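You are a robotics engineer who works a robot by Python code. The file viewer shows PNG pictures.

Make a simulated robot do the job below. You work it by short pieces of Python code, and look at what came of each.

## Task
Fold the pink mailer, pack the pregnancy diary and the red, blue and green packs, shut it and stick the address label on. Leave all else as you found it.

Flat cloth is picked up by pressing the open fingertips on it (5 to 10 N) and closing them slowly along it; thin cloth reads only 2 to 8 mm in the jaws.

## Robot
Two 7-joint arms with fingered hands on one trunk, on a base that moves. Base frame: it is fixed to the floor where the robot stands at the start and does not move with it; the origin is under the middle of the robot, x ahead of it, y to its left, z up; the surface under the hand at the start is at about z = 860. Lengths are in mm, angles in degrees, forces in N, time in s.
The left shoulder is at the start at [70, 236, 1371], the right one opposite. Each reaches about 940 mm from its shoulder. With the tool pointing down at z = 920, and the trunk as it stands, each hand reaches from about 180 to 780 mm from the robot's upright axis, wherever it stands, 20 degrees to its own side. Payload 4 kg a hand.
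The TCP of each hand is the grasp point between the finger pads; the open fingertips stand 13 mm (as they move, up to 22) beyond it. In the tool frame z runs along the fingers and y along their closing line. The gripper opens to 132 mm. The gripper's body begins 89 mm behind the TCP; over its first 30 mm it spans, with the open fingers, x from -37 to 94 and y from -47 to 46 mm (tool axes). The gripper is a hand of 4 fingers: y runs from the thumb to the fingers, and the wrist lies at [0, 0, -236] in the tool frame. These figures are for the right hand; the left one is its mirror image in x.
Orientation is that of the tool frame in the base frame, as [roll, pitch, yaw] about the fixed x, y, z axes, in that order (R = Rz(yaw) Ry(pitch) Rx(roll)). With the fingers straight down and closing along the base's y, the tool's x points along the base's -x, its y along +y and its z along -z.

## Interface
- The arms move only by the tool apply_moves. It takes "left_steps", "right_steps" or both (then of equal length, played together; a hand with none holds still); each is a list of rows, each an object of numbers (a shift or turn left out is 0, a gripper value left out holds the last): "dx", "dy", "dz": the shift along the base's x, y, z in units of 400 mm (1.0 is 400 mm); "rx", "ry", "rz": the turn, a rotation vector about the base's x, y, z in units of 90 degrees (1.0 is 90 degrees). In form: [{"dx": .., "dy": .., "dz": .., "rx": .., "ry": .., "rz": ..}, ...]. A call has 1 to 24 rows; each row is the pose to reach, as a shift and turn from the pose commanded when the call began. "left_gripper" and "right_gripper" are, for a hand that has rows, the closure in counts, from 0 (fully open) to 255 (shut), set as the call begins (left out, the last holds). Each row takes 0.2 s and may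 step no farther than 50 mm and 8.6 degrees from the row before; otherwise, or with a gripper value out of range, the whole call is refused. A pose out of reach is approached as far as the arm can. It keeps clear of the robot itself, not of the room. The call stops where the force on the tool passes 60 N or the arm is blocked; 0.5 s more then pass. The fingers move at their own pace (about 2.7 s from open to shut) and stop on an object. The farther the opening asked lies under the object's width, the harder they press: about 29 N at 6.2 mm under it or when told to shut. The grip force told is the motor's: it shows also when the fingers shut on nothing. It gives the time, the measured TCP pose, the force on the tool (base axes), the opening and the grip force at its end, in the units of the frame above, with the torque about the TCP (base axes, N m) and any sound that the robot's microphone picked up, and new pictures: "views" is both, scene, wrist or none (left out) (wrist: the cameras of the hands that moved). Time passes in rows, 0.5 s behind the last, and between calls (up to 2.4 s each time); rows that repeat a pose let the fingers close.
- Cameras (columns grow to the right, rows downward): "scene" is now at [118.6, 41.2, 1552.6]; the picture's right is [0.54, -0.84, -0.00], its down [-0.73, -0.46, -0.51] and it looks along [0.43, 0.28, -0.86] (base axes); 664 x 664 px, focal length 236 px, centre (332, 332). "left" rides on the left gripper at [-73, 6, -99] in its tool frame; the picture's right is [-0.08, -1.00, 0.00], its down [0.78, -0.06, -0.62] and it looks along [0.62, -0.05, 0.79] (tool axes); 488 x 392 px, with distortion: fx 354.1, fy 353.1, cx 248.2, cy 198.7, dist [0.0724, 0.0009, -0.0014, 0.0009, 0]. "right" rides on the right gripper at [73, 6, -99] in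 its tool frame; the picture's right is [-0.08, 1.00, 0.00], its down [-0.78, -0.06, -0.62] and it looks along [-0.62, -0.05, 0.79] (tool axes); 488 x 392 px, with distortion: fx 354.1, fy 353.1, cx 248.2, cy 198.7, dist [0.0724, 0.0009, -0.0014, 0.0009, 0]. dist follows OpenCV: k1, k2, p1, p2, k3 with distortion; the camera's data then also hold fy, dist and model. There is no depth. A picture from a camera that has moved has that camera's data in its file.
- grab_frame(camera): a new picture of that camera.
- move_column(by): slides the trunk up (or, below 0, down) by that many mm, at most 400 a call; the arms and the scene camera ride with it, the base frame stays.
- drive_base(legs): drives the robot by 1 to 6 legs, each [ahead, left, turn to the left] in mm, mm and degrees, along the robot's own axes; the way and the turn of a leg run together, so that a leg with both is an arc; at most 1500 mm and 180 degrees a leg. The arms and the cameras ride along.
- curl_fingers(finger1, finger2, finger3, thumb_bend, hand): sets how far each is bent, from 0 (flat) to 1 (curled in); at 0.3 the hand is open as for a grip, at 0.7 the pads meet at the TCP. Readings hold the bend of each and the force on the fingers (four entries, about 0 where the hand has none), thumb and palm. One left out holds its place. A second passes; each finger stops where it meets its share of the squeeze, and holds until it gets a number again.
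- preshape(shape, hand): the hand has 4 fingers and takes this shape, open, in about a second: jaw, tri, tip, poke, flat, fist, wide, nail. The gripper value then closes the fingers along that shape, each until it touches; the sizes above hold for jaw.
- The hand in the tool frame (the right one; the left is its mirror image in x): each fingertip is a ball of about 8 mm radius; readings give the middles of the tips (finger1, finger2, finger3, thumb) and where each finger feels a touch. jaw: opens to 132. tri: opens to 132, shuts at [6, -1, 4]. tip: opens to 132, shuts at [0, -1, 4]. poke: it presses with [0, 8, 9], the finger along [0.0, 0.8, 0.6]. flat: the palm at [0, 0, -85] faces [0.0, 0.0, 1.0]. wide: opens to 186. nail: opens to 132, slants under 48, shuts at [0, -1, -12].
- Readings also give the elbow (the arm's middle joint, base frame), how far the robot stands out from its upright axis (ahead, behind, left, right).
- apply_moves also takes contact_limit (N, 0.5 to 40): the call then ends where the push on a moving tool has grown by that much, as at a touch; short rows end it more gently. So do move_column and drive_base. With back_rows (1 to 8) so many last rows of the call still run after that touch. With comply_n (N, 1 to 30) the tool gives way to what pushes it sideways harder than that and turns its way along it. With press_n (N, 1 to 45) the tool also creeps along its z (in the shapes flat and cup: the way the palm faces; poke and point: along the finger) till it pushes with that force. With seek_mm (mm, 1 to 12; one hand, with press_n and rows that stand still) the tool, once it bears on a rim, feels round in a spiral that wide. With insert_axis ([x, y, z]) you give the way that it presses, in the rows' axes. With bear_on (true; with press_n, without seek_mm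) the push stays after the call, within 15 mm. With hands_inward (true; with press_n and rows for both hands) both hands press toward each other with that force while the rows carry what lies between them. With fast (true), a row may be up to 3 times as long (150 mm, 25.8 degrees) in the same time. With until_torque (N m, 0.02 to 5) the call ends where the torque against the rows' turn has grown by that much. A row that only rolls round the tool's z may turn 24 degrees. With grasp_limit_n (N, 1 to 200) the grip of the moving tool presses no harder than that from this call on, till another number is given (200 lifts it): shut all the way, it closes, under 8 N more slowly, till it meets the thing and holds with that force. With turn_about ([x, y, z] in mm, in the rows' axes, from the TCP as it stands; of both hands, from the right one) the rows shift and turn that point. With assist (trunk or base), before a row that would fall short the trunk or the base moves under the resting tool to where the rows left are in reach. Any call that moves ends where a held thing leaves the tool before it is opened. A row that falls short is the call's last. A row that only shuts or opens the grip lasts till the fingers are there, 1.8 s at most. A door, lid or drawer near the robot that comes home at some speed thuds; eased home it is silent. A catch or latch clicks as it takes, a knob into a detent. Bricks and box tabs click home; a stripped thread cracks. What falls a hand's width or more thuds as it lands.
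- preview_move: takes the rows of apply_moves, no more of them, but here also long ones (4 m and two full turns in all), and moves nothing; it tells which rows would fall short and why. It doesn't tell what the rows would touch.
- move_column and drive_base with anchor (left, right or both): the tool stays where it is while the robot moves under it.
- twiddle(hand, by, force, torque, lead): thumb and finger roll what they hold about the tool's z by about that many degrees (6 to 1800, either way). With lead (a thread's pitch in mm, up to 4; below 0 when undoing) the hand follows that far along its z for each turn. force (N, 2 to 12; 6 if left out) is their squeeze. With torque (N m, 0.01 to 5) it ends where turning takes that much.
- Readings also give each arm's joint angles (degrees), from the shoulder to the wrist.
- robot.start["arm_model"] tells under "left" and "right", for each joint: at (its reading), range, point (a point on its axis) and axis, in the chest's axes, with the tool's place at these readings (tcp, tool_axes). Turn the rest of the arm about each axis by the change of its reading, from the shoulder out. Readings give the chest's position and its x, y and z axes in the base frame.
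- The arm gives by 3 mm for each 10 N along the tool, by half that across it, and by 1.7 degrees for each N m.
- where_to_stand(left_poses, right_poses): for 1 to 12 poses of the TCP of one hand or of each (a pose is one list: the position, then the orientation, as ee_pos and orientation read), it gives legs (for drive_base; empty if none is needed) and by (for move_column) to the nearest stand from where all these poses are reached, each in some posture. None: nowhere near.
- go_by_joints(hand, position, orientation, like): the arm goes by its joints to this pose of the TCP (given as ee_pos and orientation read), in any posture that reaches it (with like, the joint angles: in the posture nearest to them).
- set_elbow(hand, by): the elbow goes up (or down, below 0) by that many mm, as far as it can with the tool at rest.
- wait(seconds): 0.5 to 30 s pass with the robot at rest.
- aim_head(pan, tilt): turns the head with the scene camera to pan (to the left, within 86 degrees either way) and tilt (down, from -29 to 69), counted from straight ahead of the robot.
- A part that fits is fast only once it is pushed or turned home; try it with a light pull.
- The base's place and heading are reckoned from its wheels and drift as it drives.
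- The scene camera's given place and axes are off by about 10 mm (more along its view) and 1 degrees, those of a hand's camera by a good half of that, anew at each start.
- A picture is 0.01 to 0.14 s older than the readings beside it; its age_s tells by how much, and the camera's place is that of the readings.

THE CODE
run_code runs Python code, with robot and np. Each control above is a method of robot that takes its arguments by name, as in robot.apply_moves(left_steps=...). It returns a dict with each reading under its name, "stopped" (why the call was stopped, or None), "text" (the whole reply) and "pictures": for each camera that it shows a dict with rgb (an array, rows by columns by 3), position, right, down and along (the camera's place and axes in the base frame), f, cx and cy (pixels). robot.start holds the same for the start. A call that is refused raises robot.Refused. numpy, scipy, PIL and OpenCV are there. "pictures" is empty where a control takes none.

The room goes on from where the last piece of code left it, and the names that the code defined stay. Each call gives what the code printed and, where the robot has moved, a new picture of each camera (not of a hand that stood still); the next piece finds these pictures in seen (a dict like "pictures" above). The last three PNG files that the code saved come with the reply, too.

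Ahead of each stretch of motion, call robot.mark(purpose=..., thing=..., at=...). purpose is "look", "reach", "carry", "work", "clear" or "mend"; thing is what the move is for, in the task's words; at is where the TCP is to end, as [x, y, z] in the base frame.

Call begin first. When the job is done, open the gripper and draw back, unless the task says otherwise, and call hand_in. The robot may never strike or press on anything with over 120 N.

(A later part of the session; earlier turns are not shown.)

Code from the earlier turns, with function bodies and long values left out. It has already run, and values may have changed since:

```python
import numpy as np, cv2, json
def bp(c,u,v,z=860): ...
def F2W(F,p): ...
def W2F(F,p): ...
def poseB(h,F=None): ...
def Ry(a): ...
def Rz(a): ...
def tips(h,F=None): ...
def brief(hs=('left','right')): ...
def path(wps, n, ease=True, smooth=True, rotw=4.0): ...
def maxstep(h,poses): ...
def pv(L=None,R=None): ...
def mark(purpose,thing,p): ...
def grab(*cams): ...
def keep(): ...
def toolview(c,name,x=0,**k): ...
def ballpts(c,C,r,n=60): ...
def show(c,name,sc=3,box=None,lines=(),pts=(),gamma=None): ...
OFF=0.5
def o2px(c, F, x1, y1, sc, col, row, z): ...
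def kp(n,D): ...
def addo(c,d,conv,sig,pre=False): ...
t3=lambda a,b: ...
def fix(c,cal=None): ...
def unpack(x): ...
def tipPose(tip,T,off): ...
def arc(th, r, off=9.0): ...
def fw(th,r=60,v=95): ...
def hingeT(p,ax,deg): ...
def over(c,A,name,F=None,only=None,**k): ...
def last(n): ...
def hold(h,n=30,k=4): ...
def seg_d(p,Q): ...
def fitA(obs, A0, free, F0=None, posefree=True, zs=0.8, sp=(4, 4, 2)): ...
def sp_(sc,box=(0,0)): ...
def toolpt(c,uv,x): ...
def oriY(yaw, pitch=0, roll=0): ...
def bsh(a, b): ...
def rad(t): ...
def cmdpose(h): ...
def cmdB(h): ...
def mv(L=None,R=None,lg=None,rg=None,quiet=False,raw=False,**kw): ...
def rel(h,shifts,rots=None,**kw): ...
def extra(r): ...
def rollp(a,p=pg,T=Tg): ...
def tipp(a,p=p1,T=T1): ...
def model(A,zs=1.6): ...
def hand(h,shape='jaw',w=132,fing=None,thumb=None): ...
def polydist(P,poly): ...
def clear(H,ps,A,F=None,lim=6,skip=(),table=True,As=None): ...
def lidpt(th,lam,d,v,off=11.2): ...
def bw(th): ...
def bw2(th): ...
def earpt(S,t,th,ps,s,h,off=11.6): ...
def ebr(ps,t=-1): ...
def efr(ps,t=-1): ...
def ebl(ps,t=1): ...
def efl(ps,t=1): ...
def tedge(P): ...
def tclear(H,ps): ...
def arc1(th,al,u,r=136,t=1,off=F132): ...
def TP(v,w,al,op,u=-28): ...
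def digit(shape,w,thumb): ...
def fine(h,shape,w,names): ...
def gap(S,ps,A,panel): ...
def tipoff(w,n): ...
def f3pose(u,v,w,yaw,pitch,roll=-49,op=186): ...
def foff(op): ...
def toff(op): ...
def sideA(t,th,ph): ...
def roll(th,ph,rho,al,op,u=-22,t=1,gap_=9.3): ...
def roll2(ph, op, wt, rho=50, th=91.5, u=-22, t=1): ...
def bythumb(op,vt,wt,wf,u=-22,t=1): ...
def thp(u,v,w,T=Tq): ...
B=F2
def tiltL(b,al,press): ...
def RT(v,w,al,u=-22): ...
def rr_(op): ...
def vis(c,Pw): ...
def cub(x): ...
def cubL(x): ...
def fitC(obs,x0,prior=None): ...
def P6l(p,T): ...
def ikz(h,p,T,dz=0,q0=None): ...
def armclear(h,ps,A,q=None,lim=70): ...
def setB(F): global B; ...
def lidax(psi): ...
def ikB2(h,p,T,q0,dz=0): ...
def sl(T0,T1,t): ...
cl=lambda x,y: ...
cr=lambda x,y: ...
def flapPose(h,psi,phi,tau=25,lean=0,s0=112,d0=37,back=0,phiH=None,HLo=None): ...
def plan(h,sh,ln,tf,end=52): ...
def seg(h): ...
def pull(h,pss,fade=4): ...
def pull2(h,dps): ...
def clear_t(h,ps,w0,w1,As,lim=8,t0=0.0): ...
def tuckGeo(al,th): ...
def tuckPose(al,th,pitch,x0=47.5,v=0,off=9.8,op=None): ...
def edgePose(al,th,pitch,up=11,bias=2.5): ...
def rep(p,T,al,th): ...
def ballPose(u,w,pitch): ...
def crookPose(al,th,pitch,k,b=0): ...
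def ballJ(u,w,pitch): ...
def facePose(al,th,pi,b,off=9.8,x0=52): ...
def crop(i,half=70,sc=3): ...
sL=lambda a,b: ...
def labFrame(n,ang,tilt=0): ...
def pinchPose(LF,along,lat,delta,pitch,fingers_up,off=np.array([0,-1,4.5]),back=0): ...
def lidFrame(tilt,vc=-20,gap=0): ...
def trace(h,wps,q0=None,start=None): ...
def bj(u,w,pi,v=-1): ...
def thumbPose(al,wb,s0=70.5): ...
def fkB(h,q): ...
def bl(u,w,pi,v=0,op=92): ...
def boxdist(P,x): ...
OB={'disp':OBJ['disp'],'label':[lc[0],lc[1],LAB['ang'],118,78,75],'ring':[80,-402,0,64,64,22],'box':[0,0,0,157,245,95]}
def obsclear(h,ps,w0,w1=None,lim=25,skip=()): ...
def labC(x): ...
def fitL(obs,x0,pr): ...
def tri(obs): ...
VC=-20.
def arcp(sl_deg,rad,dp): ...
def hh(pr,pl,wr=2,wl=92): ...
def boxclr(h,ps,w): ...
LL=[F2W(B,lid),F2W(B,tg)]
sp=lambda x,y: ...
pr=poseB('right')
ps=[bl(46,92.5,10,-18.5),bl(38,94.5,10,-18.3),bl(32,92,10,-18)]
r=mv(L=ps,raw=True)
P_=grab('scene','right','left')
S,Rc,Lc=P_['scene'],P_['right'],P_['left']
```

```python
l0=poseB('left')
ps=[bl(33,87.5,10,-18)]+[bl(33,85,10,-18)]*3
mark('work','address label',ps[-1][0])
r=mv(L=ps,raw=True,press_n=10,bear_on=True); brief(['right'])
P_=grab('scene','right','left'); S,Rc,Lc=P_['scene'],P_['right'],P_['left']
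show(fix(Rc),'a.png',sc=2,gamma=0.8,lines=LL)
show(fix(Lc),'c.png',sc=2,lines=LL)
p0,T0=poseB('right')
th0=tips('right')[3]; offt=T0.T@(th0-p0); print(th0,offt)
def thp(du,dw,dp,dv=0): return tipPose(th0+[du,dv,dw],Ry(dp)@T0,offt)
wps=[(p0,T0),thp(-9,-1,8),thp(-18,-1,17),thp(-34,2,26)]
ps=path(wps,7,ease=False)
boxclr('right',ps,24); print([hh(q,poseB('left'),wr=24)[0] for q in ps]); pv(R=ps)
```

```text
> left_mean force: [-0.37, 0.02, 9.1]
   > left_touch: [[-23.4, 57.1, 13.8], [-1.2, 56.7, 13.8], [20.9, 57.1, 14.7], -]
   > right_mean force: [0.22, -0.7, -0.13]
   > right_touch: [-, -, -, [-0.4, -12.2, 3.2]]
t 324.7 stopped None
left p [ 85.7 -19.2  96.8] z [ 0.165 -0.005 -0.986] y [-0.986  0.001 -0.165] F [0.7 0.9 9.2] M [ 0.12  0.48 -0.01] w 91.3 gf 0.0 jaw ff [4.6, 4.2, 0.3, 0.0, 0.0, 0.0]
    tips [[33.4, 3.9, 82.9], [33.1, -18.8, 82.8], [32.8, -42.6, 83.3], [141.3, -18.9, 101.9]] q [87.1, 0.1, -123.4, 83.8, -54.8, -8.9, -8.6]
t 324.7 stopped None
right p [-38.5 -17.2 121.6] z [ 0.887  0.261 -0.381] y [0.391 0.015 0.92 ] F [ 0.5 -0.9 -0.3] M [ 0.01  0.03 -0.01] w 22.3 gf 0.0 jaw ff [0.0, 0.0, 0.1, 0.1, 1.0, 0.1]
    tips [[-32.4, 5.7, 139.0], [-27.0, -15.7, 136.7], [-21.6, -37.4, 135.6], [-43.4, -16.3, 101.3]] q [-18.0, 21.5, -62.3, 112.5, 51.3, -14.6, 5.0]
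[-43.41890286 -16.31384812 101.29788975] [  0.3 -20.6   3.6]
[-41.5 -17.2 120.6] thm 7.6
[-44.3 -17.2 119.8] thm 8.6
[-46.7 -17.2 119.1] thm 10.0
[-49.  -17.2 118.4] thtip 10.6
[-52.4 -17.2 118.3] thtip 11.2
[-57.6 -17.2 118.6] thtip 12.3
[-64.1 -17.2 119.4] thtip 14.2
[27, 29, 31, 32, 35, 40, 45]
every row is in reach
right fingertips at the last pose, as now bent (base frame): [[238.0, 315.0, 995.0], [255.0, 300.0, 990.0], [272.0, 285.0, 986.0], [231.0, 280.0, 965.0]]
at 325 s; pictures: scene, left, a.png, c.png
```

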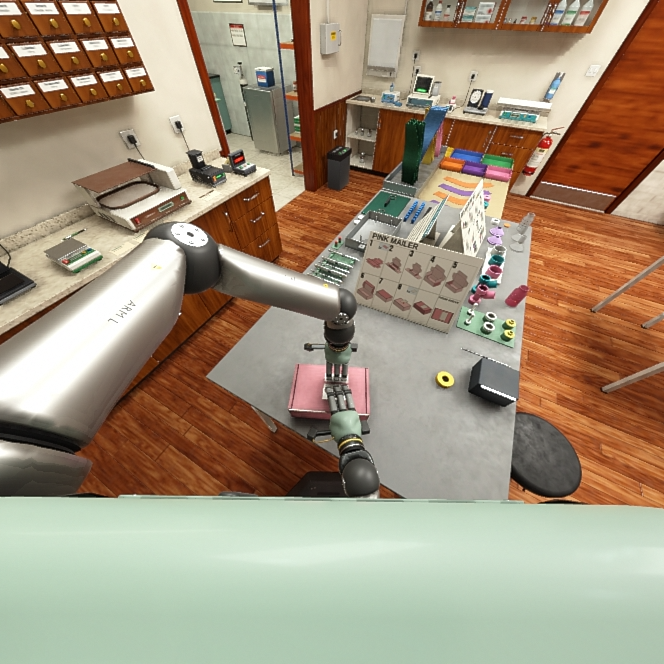

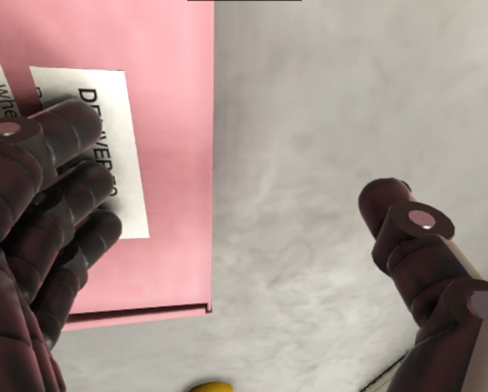

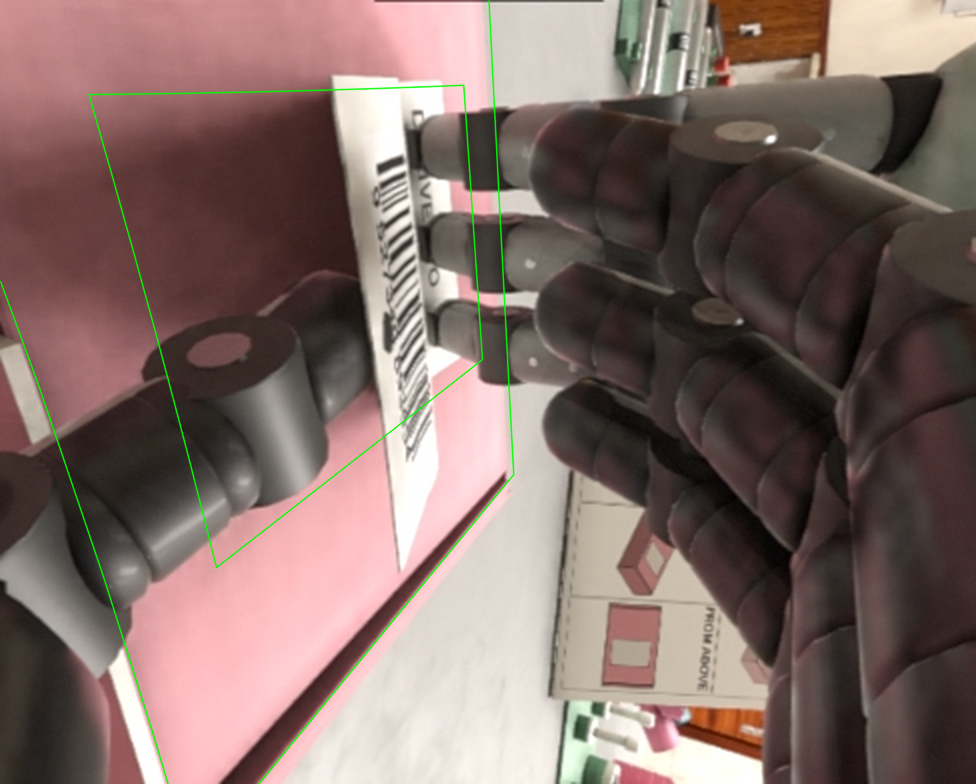

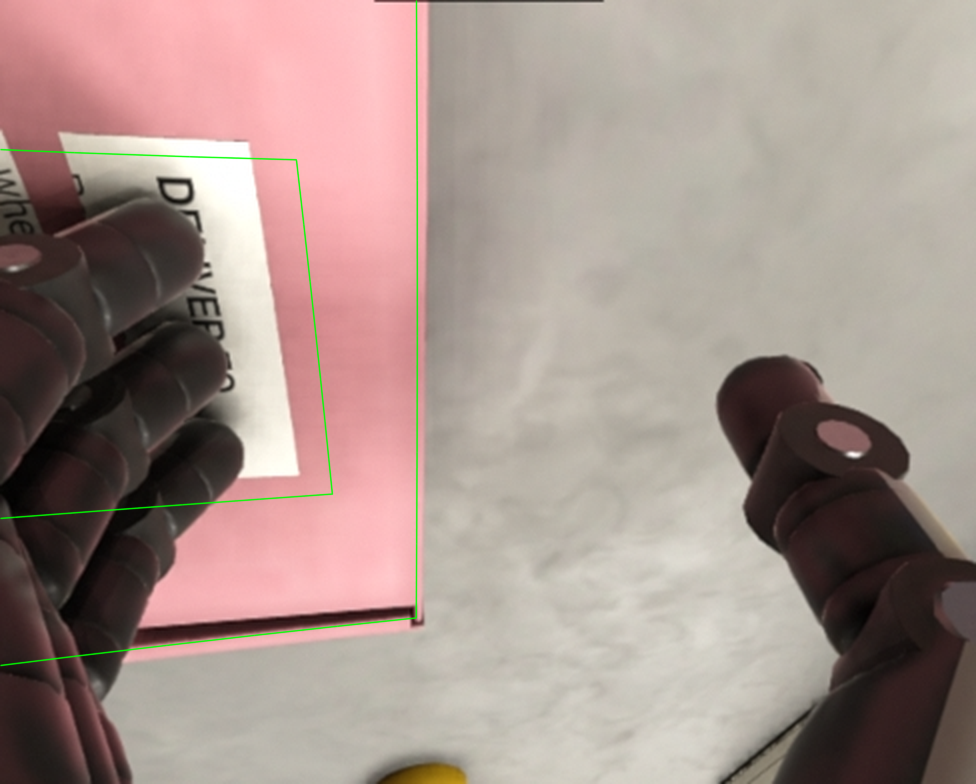

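```python
mark('clear','address label',ps[-1][0])
r=mv(R=ps,raw=True,contact_limit=6); brief(['left'])
P_=grab('scene','right','left'); S,Rc,Lc=P_['scene'],P_['right'],P_['left']
show(fix(Rc),'a.png',sc=2,gamma=0.8,lines=LL)
show(fix(S),'b.png',sc=10,box=(280,355,380,430),lines=LL)
show(fix(Lc),'c.png',sc=2,lines=LL)
```

```text
> left_touch: [[-23.0, 57.1, 14.7], [0.1, 58.0, 14.2], [22.8, 56.6, 13.7], -]
   > right_touch: [-, -, -, [0.0, -11.1, 1.2]]
   > stopped in row 7 (right hand): the force on the tool changed by as much as was asked; the commanded pose now lies on the row's line, as far along as the tool got
t 326.6 stopped stopped in row 7 (right hand): the force on the tool changed by as much as was asked; the commanded pose now lies on the row's line, as far along as the tool got
right p [-51.1 -19.3 120.1] z [ 0.726  0.262 -0.635] y [0.656 0.012 0.755] F [ 0.3  0.4 -0.1] M [-0.01  0.01 -0.01] w 23.4 gf 0.0 jaw ff [0.0, 0.0, 0.0, 0.1, 0.6, 0.1]
    tips [[-39.9, 3.6, 134.8], [-35.5, -17.8, 130.9], [-30.1, -40.3, 128.0], [-61.8, -19.1, 104.4]] q [-18.3, 19.7, -58.1, 121.8, 49.6, -39.4, 2.0]
t 326.6 stopped stopped in row 7 (right hand): the force on the tool changed by as much as was asked; the commanded pose now lies on the row's line, as far along as the tool got
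left p [ 87.5 -19.3  96.7] z [ 0.16   0.    -0.987] y [-0.987 -0.    -0.16 ] F [-0.4  1.2  9.3] M [-0.09  0.49 -0.01] w 92.2 gf 0.1 jaw ff [0.4, 4.4, 4.2, 0.1, 0.0, 0.1]
    tips [[35.1, 3.7, 83.1], [34.8, -19.0, 83.0], [34.6, -42.8, 83.4], [142.1, -19.3, 101.1]] q [87.0, -0.2, -123.4, 83.3, -55.1, -8.4, -8.6]
at 327 s; pictures: scene, right, a.png, b.png, c.png
```

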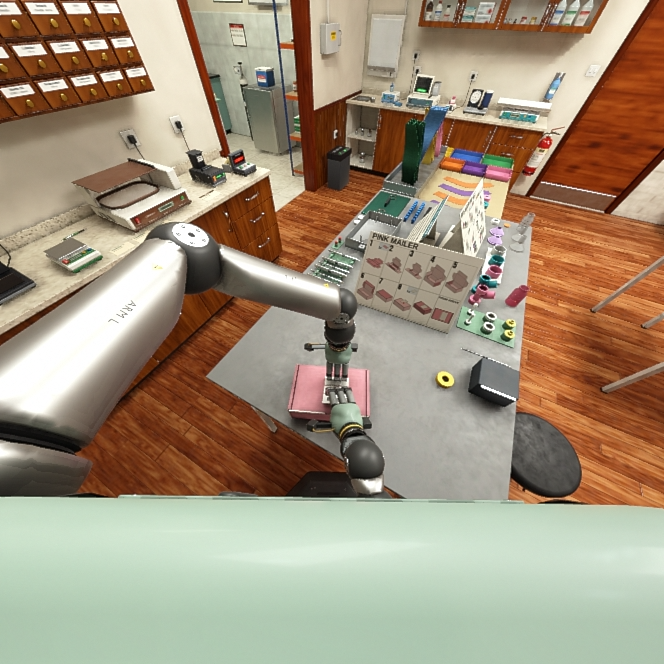

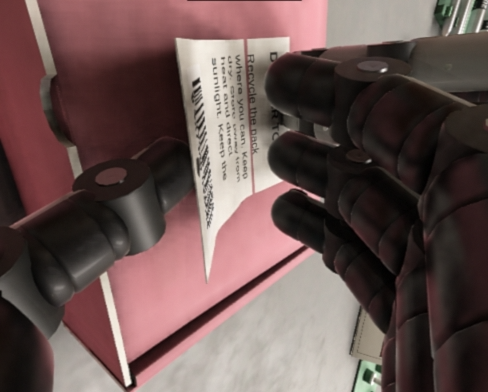

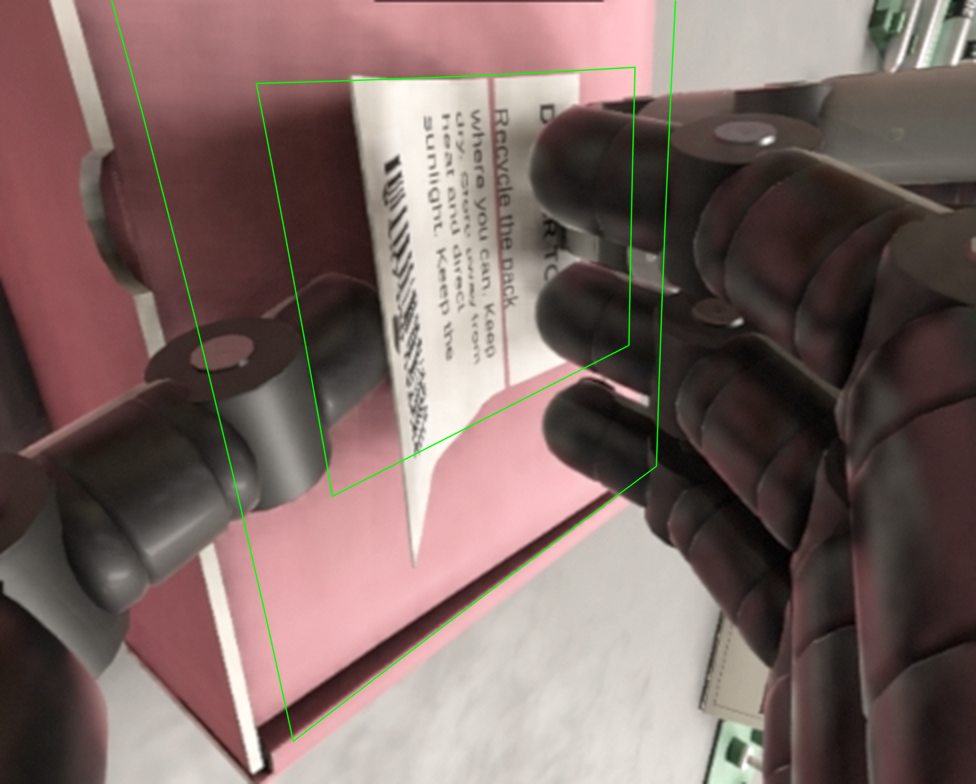

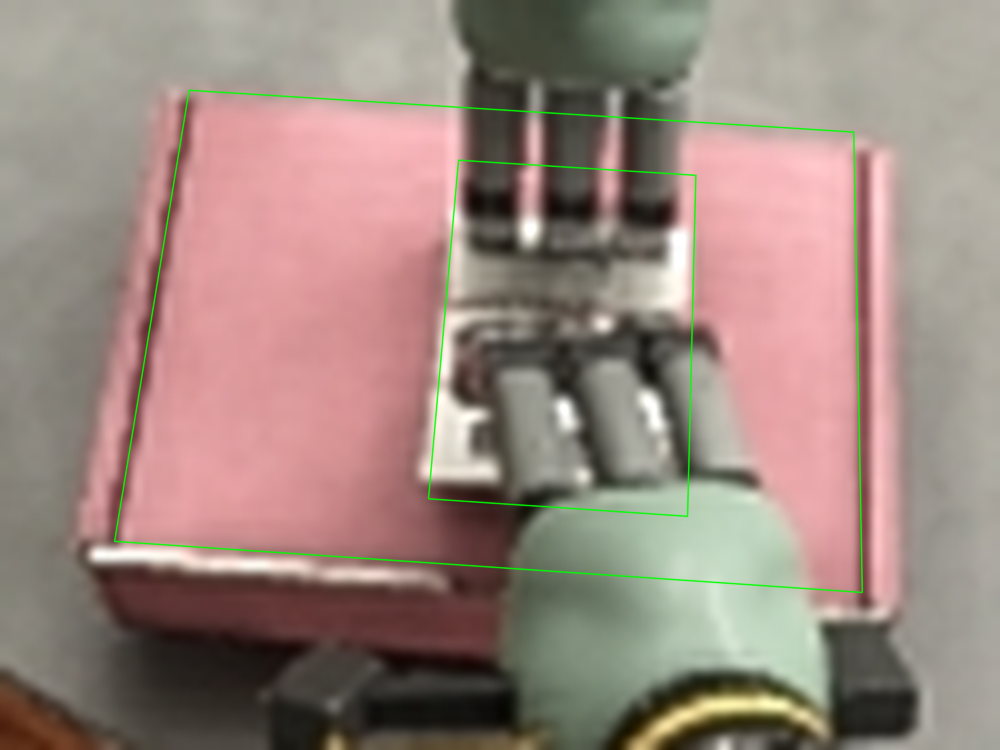

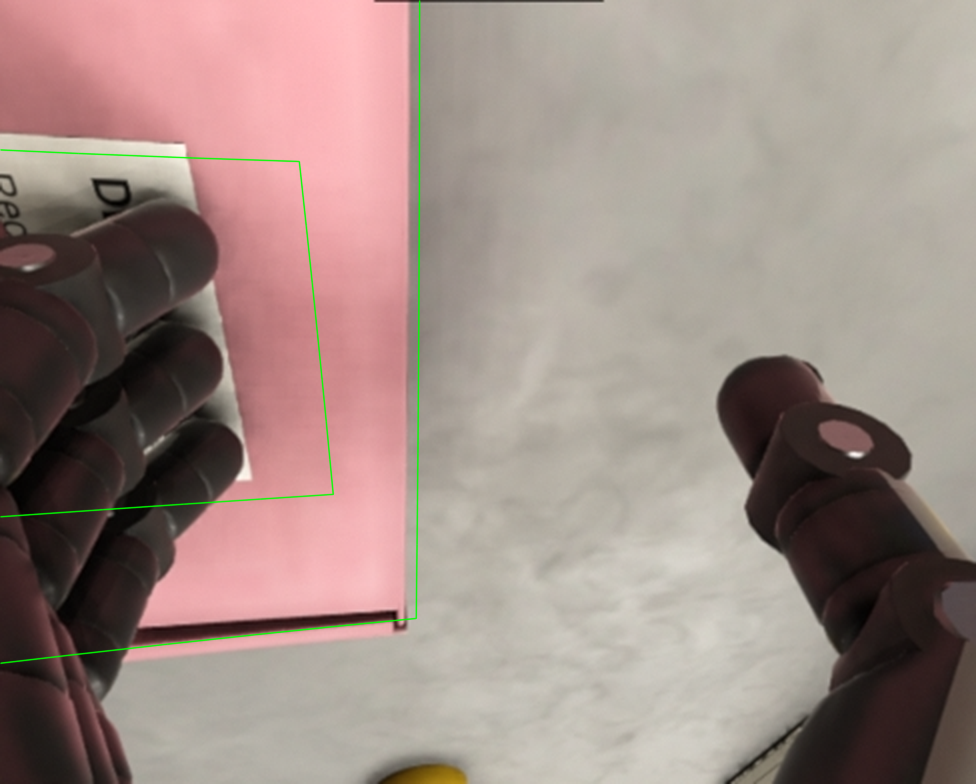

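```python
NL=tri([(Rc,(351/2,75/2)),(S,sp(420,481))]); print('NL',NL)
FLc=tri([(Rc,(579/2,73/2)),(Lc,(185/2,144/2))]); print('FL',FLc)
def onw(c,u,v,w): 
    return W2F(B,bp(fix(c),u-OFF,v-OFF,B['o'][2]+w))
for nm,c,uv,w in (('FL',Lc,(185,144),76.5),('FR',Lc,(251,479),76.5),('rearR',Lc,(406,629),78.4),('rear top',Lc,(409,2),78.4),('frontR',Rc,(262,772),78.4),('front',Rc,(66,2),78.4),('bandL',Rc,(490,78),75),('bandR',Rc,(508,386),75)):
    print(nm,onw(c,uv[0]/2,uv[1]/2,w).round(1))
th=tips('right')[3]; p,T=poseB('right'); print(th,(T.T@(NL[0]-th)).round(1))
show(fix(Rc),'a.png',sc=4,box=(60,20,310,300),gamma=0.7)
show(fix(S),'b.png',sc=10,box=(280,355,380,430))
```

```text
NL (array([-61.38016365,  18.7572925 , 112.05429495]), array([ 0. , -0. ,  0.4,  0.1]))
FL (array([39.53104979, 18.95235646, 73.31196882]), array([-0.4, -0.8,  0.1,  0.5]))
FL [40.3 20.3 76.5]
FR [ 39.9 -54.7  76.5]
rearR [  74.3 -115.8   78.4]
rear top [75.5 42.4 78.4]
frontR [ -81.6 -112.8   78.4]
front [-79.8  28.8  78.4]
bandL [ 4.7 18.4 75. ]
bandR [  4.8 -55.6  75. ]
[-61.81201861 -19.14359577 104.40640301] [37.7  6.5  5.4]
at 327 s; pictures: a.png, b.png
```

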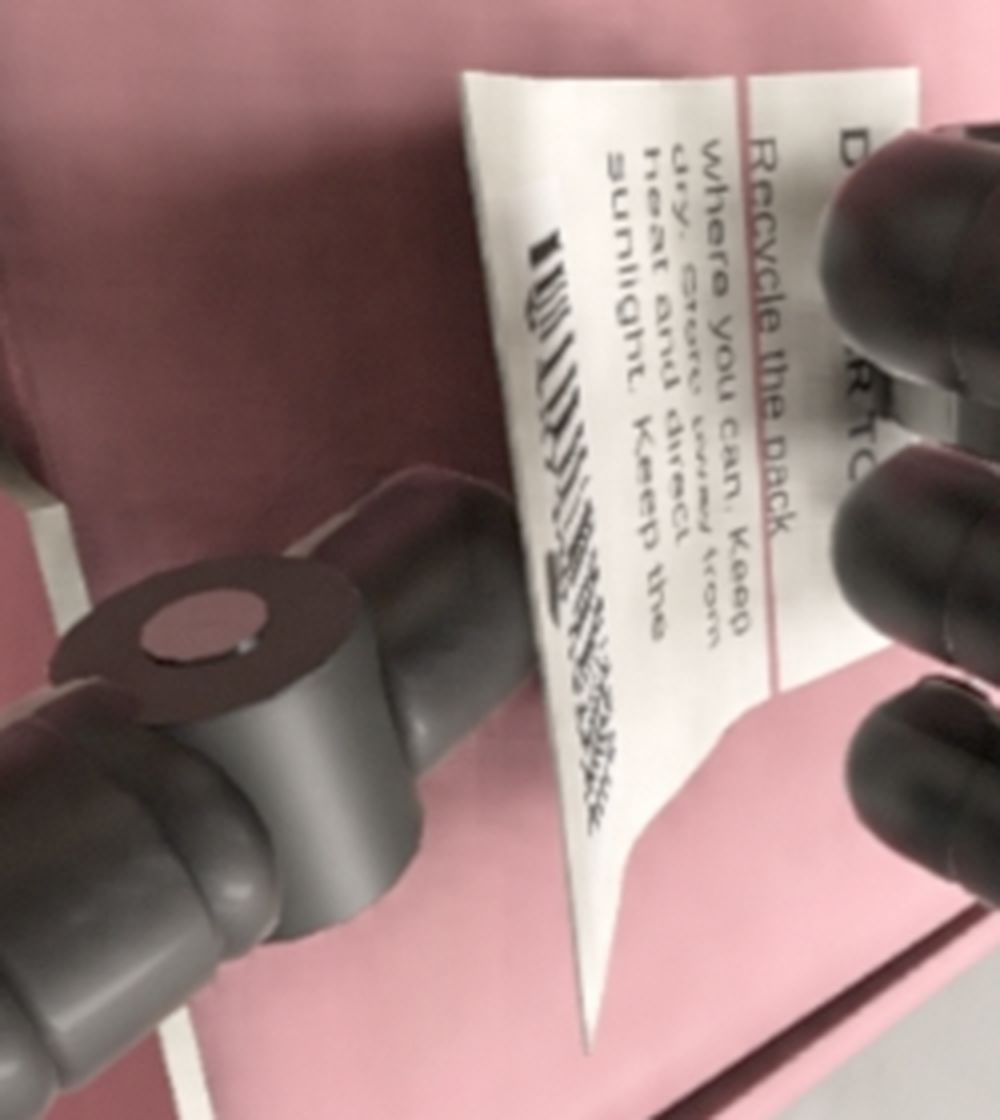

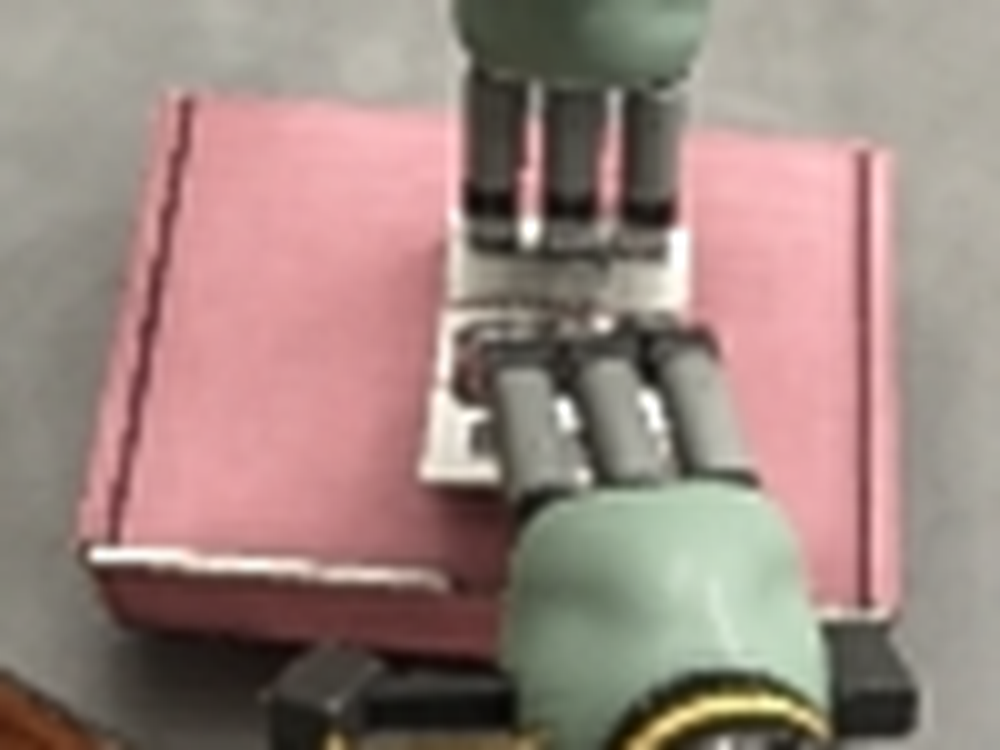

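```python
OB['box']=[-2.5,0,0,156,236,78.6]
p0,T0=poseB('right'); th0=tips('right')[3]
print(toff(23),T0.T@(th0-p0),foff(72),toff(72),foff(132),toff(132))
def Tv(pitch,yaw=0): # right hand, fingers on the far side; pitch from horizontal
    a=np.radians(pitch); z=np.array([np.cos(a),0,-np.sin(a)]); y=np.array([np.sin(a),0,np.cos(a)])
    return Rz(yaw)@np.c_[np.cross(y,z),y,z]
for pit in (90,95,98):
    q=tipPose([40,-18,85],Tv(pit),foff(72)); print(pit,q[0].round(1),(q[0]+q[1]@toff(72)).round(1))
    for lu,lv,lp in ((50,76,10),(55,80,6),(55,80,3)):
        print('   ',lu,lv,lp,hh(q,bl(lu,85,lp,lv),wr=72))
q=tipPose([40,-18,85],Tv(95),foff(72))
print(trace('right',[(p0+[25,0,35],T0),q,tipPose([-55,-18,82],Tv(85),foff(132))]))
pv(R=[(p0+[25,0,35],T0),q,tipPose([-55,-18,82],Tv(85),foff(132))])
```

```text
[  0.         -20.84833333   4.        ] [ -0.2 -18.9   2.2] [ 0.   44.    4.75] [  0.         -44.58333333   4.        ] [ 0. 74.  5.] [  0. -76.   4.]
90 [ -4.  -18.   89.8] [-48.6 -18.   85.8]
    50 76 10 (10, np.str_('wrist'), np.str_('wrist'))
    55 80 6 (27, np.str_('wrist'), np.str_('wrist'))
    55 80 3 (32, np.str_('f1p'), np.str_('f3p'))
95 [ -3.4 -18.   93.6] [-48.2 -18.   93.5]
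    50 76 10 (0, np.str_('wrist'), np.str_('wrist'))
    55 80 6 (14, np.str_('wrist'), np.str_('wrist'))
    55 80 3 (22, np.str_('wrist'), np.str_('wrist'))
98 [ -2.9 -18.   95.8] [-47.6 -18.   98.1]
    50 76 10 (-5, np.str_('wrist'), np.str_('wrist'))
    55 80 6 (7, np.str_('wrist'), np.str_('wrist'))
    55 80 3 (14, np.str_('wrist'), np.str_('wrist'))
([[-15, 17, -56, 125, 51, -46, -3], [12, 1, -42, 96, 33, -112, 12], [6, 18, -67, 117, 36, -103, 36]], 593, 34)
right hand would fall short: row 2 (row 2: the arm would meet the other arm; short by 15.0 mm and 13.0 degrees; another posture of the arm reaches the last pose; with assist the robot looks for a place from which the rows are in reach)
right fingertips at the last pose, as now bent (base frame): [[191.0, 279.0, 938.0], [206.0, 261.0, 938.0], [221.0, 243.0, 938.0], [175.0, 237.0, 936.0]]
at 327 s; pictures: scene
```

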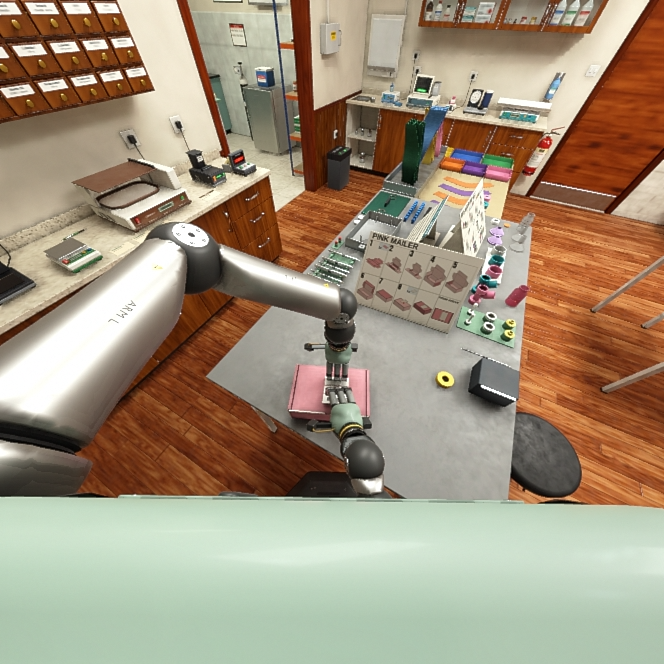

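```python
print([ (j['range']) for j in robot.start['arm_model']['right']['joints']] if 'joints' in robot.start['arm_model']['right'] else robot.start['arm_model']['right'].keys())
for pit in (80,88,95):
    q=tipPose([38,-18,85],Tv(pit),foff(72))
    for lu,lv,lp in ((45,78,-10),(45,78,-18),(50,80,-14)):
        print(pit,lu,lv,lp,hh(q,bl(lu,85,lp,lv),wr=72))
lh=bl(45,86,-14,78); print(trace('left',[lh]))
for pit in (80,88,95):
    q=tipPose([38,-18,85],Tv(pit),foff(72))
    print(pit,trace('right',[(p0+[25,0,35],T0),q]))
    pv(L=[lh,lh,lh],R=[(p0,T0),(p0+[25,0,35],T0),q])
```

```text
dict_keys(['at', 'range', 'point', 'axis', 'slides', 'tcp', 'tool_axes'])
80 45 78 -10 (31, np.str_('f1m'), np.str_('f3m'))
80 45 78 -18 (32, np.str_('f1m'), np.str_('f3m'))
80 50 80 -14 (34, np.str_('f1m'), np.str_('f3m'))
88 45 78 -10 (30, np.str_('f1p'), np.str_('f3p'))
88 45 78 -18 (31, np.str_('f1p'), np.str_('f3p'))
88 50 80 -14 (33, np.str_('f1p'), np.str_('f3p'))
95 45 78 -10 (30, np.str_('f1p'), np.str_('f3p'))
95 45 78 -18 (30, np.str_('f1p'), np.str_('f3p'))
95 50 80 -14 (32, np.str_('f1p'), np.str_('f3p'))
([[84, 1, -130, 57, -60, 27, -32]], 104, 0)
80 ([[-15, 17, -56, 125, 51, -46, -3], [-7, -20, -30, 100, 81, -65, -55]], 250, 17)
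every row is in reach
left fingertips at the last pose, as now bent (base frame): [[255.0, 451.0, 943.0], [267.0, 431.0, 943.0], [282.0, 413.0, 943.0], [352.0, 498.0, 919.0]]
right fingertips at the last pose, as now bent (base frame): [[288.0, 355.0, 941.0], [303.0, 337.0, 941.0], [318.0, 320.0, 941.0], [272.0, 313.0, 936.0]]
88 ([[-15, 17, -56, 125, 51, -46, -3], [-5, -20, -27, 98, 81, -70, -56]], 268, 30)
every row is in reach
left fingertips at the last pose, as now bent (base frame): [[255.0, 451.0, 943.0], [267.0, 431.0, 943.0], [282.0, 413.0, 943.0], [352.0, 498.0, 919.0]]
right fingertips at the last pose, as now bent (base frame): [[288.0, 355.0, 944.0], [302.0, 337.0, 944.0], [317.0, 319.0, 944.0], [272.0, 313.0, 945.0]]
95 ([[-15, 17, -56, 125, 51, -46, -3], [12, 1, -42, 97, 33, -112, 12]], 486, 34)
every row is in reach
left fingertips at the last pose, as now bent (base frame): [[255.0, 451.0, 943.0], [267.0, 431.0, 943.0], [282.0, 413.0, 943.0], [352.0, 498.0, 919.0]]
right fingertips at the last pose, as now bent (base frame): [[288.0, 355.0, 947.0], [302.0, 337.0, 947.0], [317.0, 319.0, 947.0], [272.0, 313.0, 953.0]]
at 327 s; pictures: scene
```

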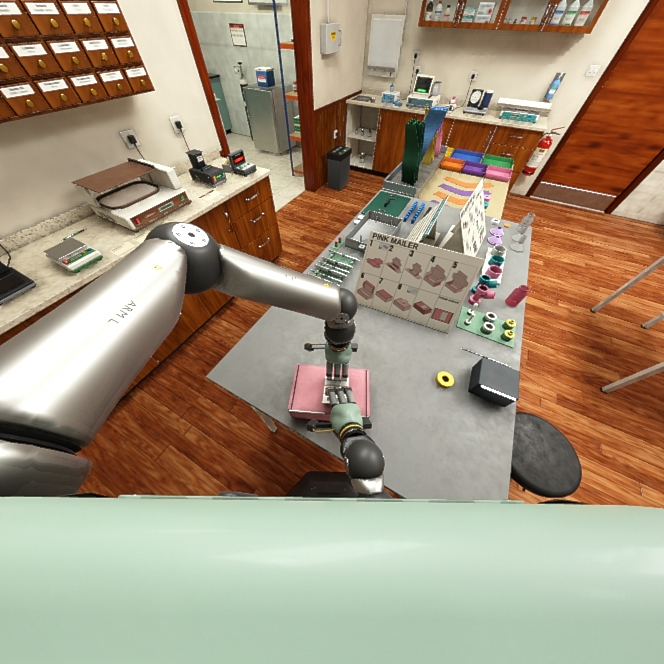

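```python
l0=poseB('left')
wps=[l0,bl(38,98,7,-12),bl(44,104,-3,35),bl(46,97,-11,73),bl(46,88,-12,77)]
ps=path(wps,7); print(maxstep('left',ps)); print([hh(poseB('right'),q,wr=23)[0] for q in ps]); boxclr('left',ps,92)
mark('mend','pink mailer',ps[-1][0])
r=mv(L=ps,raw=True)
r=mv(L=[bl(46,85,-12,77)]*3,raw=True,press_n=8,bear_on=True); brief(['right'])
P_=grab('scene','right','left'); S,Rc,Lc=P_['scene'],P_['right'],P_['left']
lid=np.array([[-77,111,78.4],[74,111,78.4],[74,-111,78.4],[-77,-111,78.4],[-77,111,78.4]])
tg=np.array([[-58,VC+38,76],[55,VC+38,77.5],[55,VC-38,77.5],[-58,VC-38,76],[-58,VC+38,76]]); LL=[F2W(B,lid),F2W(B,tg)]
show(fix(Rc),'a.png',sc=2,gamma=0.8,lines=LL)
show(fix(S),'b.png',sc=10,box=(280,355,380,430),lines=LL)
show(fix(Lc),'c.png',sc=2,lines=LL)
```

```text
(np.float64(22.90774749839577), np.float64(4.395716040491127))
[39, 46, 56, 64, 73, 82, 84]
[ 89.2 -16.5 104.4] f3tip 5.3
[ 93.1  -4.  109.5] f1tip 13.5
[ 96.6  17.8 108. ] f1tip 16.2
[ 98.6  39.7 105.5] f1tip 17.8
[99.8 61.7 99.1] f1tip 15.3
[100.1  74.8  88.7] f1tip 8.0
[100.   77.   81.7] f1tip 1.6
   > right_touch: [-, -, -, [-0.3, -12.6, 4.4]]
t 329.4 stopped None
left p [100.1  77.4  79. ] z [-0.193 -0.004 -0.981] y [-0.981 -0.001  0.193] F [-0.4 -0.7 -0.2] M [ 0.01 -0.01  0.04] w 91.5 gf 0.1 jaw ff [0.0, 0.1, 0.1, 0.0, 0.0, 0.0]
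    tips [[46.2, 100.3, 84.4], [46.0, 77.6, 84.4], [45.9, 53.8, 84.9], [154.7, 77.5, 64.5]] q [84.5, 4.2, -126.9, 64.2, -58.8, 20.0, -29.2]
   > left_mean force: [0.61, 1.48, 5.58]
   > left_touch: [[-23.3, 56.7, 14.2], [-0.1, 57.0, 12.9], [23.6, 56.8, 14.2], -]
   > right_mean force: [-0.07, 0.15, 0.04]
   > right_touch: [-, -, -, [-0.3, -12.4, 5.1]]
t 330.6 stopped None
left p [99.5 76.3 74.9] z [-0.218 -0.001 -0.976] y [-0.976 -0.003  0.218] F [1.8 1.2 6. ] M [-0.    0.31 -0.09] w 91.6 gf 0.0 jaw ff [2.1, 0.9, 2.8, 0.1, 0.1, 0.0]
    tips [[45.7, 99.1, 81.8], [45.5, 76.4, 81.7], [45.5, 52.6, 82.2], [152.0, 76.3, 59.0]] q [83.7, 2.5, -127.7, 60.8, -59.6, 22.6, -30.6]
t 330.6 stopped None
right p [-50.1 -19.1 119.6] z [ 0.725  0.261 -0.637] y [0.657 0.013 0.754] F [-0.3 -0.8 -0.1] M [-0.02 -0.05  0.  ] w 22.5 gf 0.2 jaw ff [0.1, 0.0, 0.1, 0.1, 0.6, 0.0]
    tips [[-38.9, 3.8, 134.2], [-34.6, -17.6, 130.4], [-29.1, -40.1, 127.5], [-61.3, -18.3, 101.2]] q [-18.4, 19.7, -58.1, 121.9, 49.7, -39.3, 1.8]
at 331 s; pictures: scene, left, a.png, b.png, c.png
```

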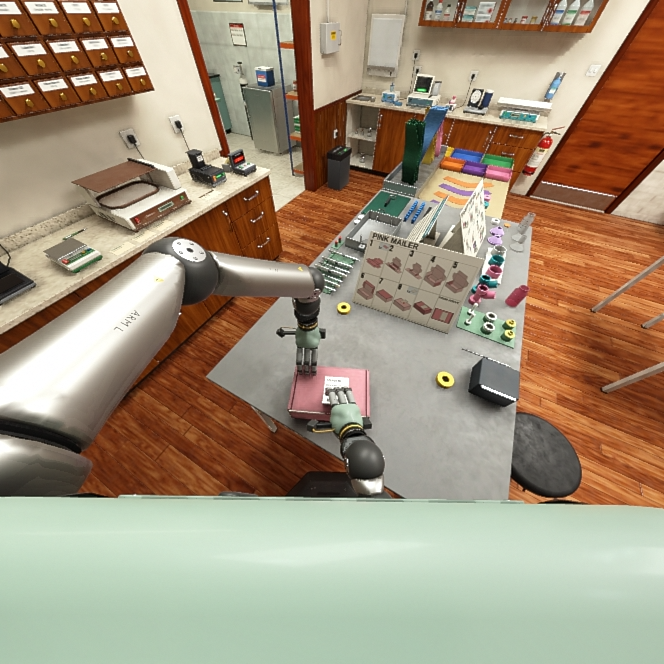

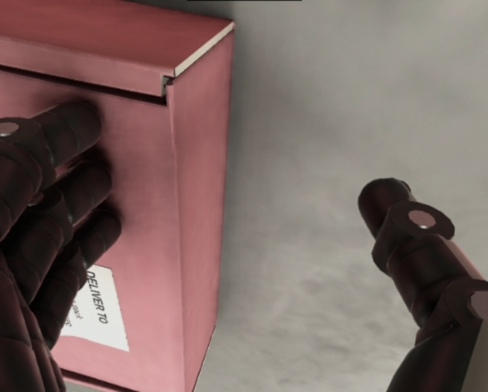

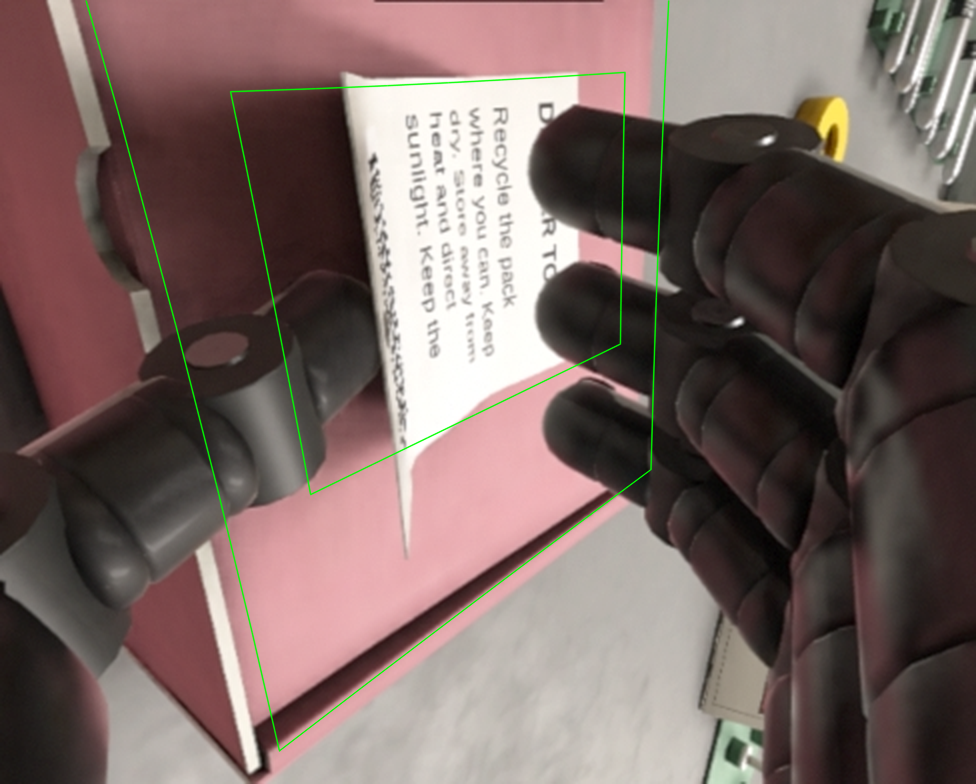

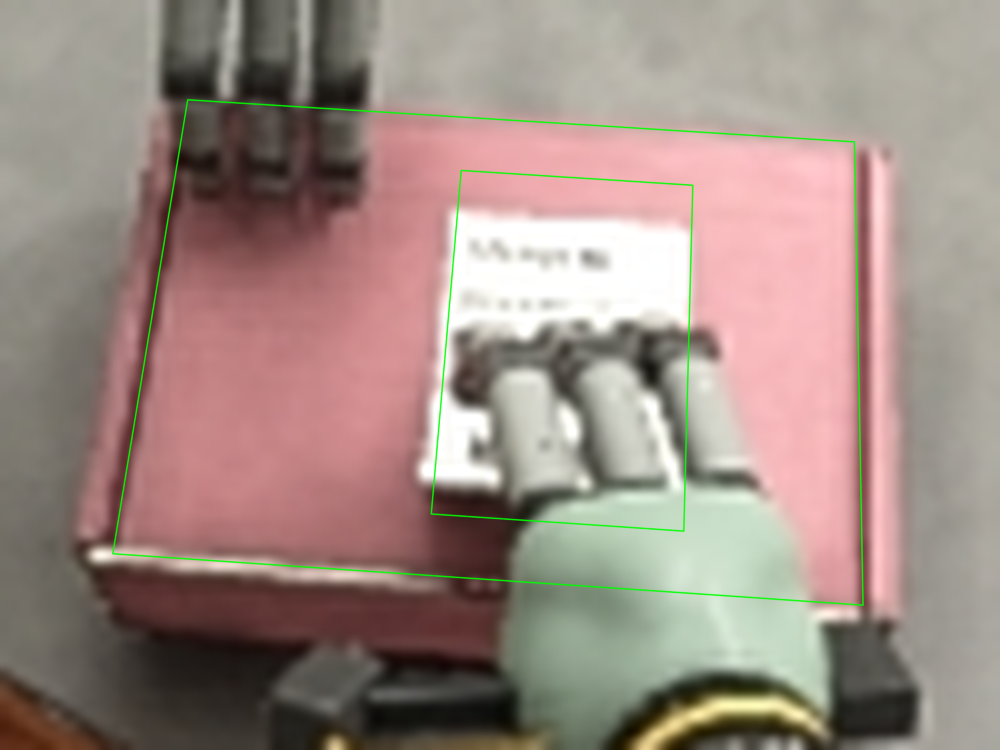

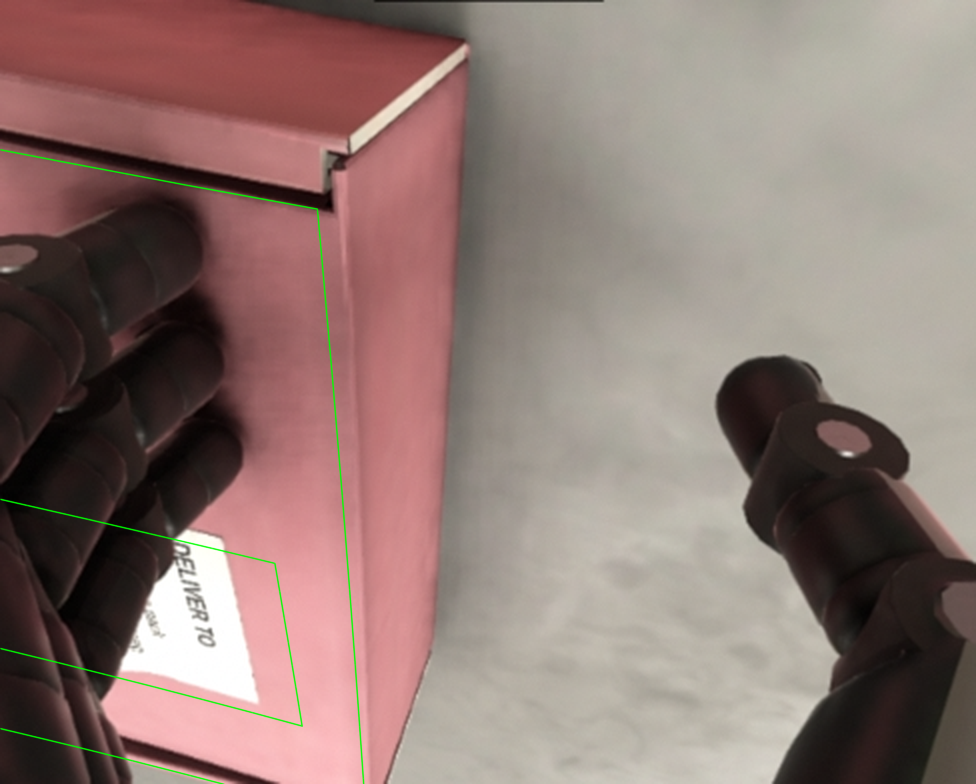

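```python
p0,T0=poseB('right')
ps=path([(p0,T0),(p0+[8,0,20],T0),(p0+[20,0,40],T0)],6,ease=False)
mark('mend','address label',ps[-1][0])
r=mv(R=ps,raw=True,contact_limit=3); brief(['left'])
P_=grab('scene','right','left'); S,Rc,Lc=P_['scene'],P_['right'],P_['left']
show(fix(Rc),'a.png',sc=2,gamma=0.8,lines=LL)
show(fix(S),'b.png',sc=10,box=(280,355,380,430),lines=LL)
show(fix(Lc),'c.png',sc=2,lines=LL)
```

```text
> left_touch: [[-22.9, 55.9, 13.1], [0.0, 57.2, 13.8], [22.3, 57.8, 14.9], -]
   > right_touch: [-, -, -, [-0.4, -12.2, 2.6]]
t 332.8 stopped None
right p [-31.6 -18.4 159.7] z [ 0.725  0.261 -0.637] y [0.657 0.013 0.754] F [-0.5  0.   0.9] M [ 0.01 -0.04  0.  ] w 23.7 gf 0.0 jaw ff [0.1, 0.0, 0.0, 0.1, 0.6, 0.0]
    tips [[-20.4, 4.5, 174.3], [-16.1, -16.9, 170.5], [-10.6, -39.4, 167.6], [-43.1, -17.4, 141.9]] q [-16.7, 17.0, -56.8, 127.0, 53.4, -45.3, -6.1]
t 332.8 stopped None
left p [99.4 77.2 75.2] z [-0.222 -0.004 -0.975] y [-0.975 -0.001  0.222] F [2.2 0.3 7.7] M [-0.06  0.49  0.01] w 92.7 gf 0.0 jaw ff [0.5, 4.6, 3.8, 0.1, 0.0, 0.2]
    tips [[45.7, 100.1, 82.2], [45.5, 77.4, 82.2], [45.0, 54.0, 82.3], [151.9, 77.0, 59.1]] q [83.6, 2.4, -127.7, 60.6, -59.7, 22.9, -30.6]
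at 333 s; pictures: scene, right, a.png, b.png, c.png
```

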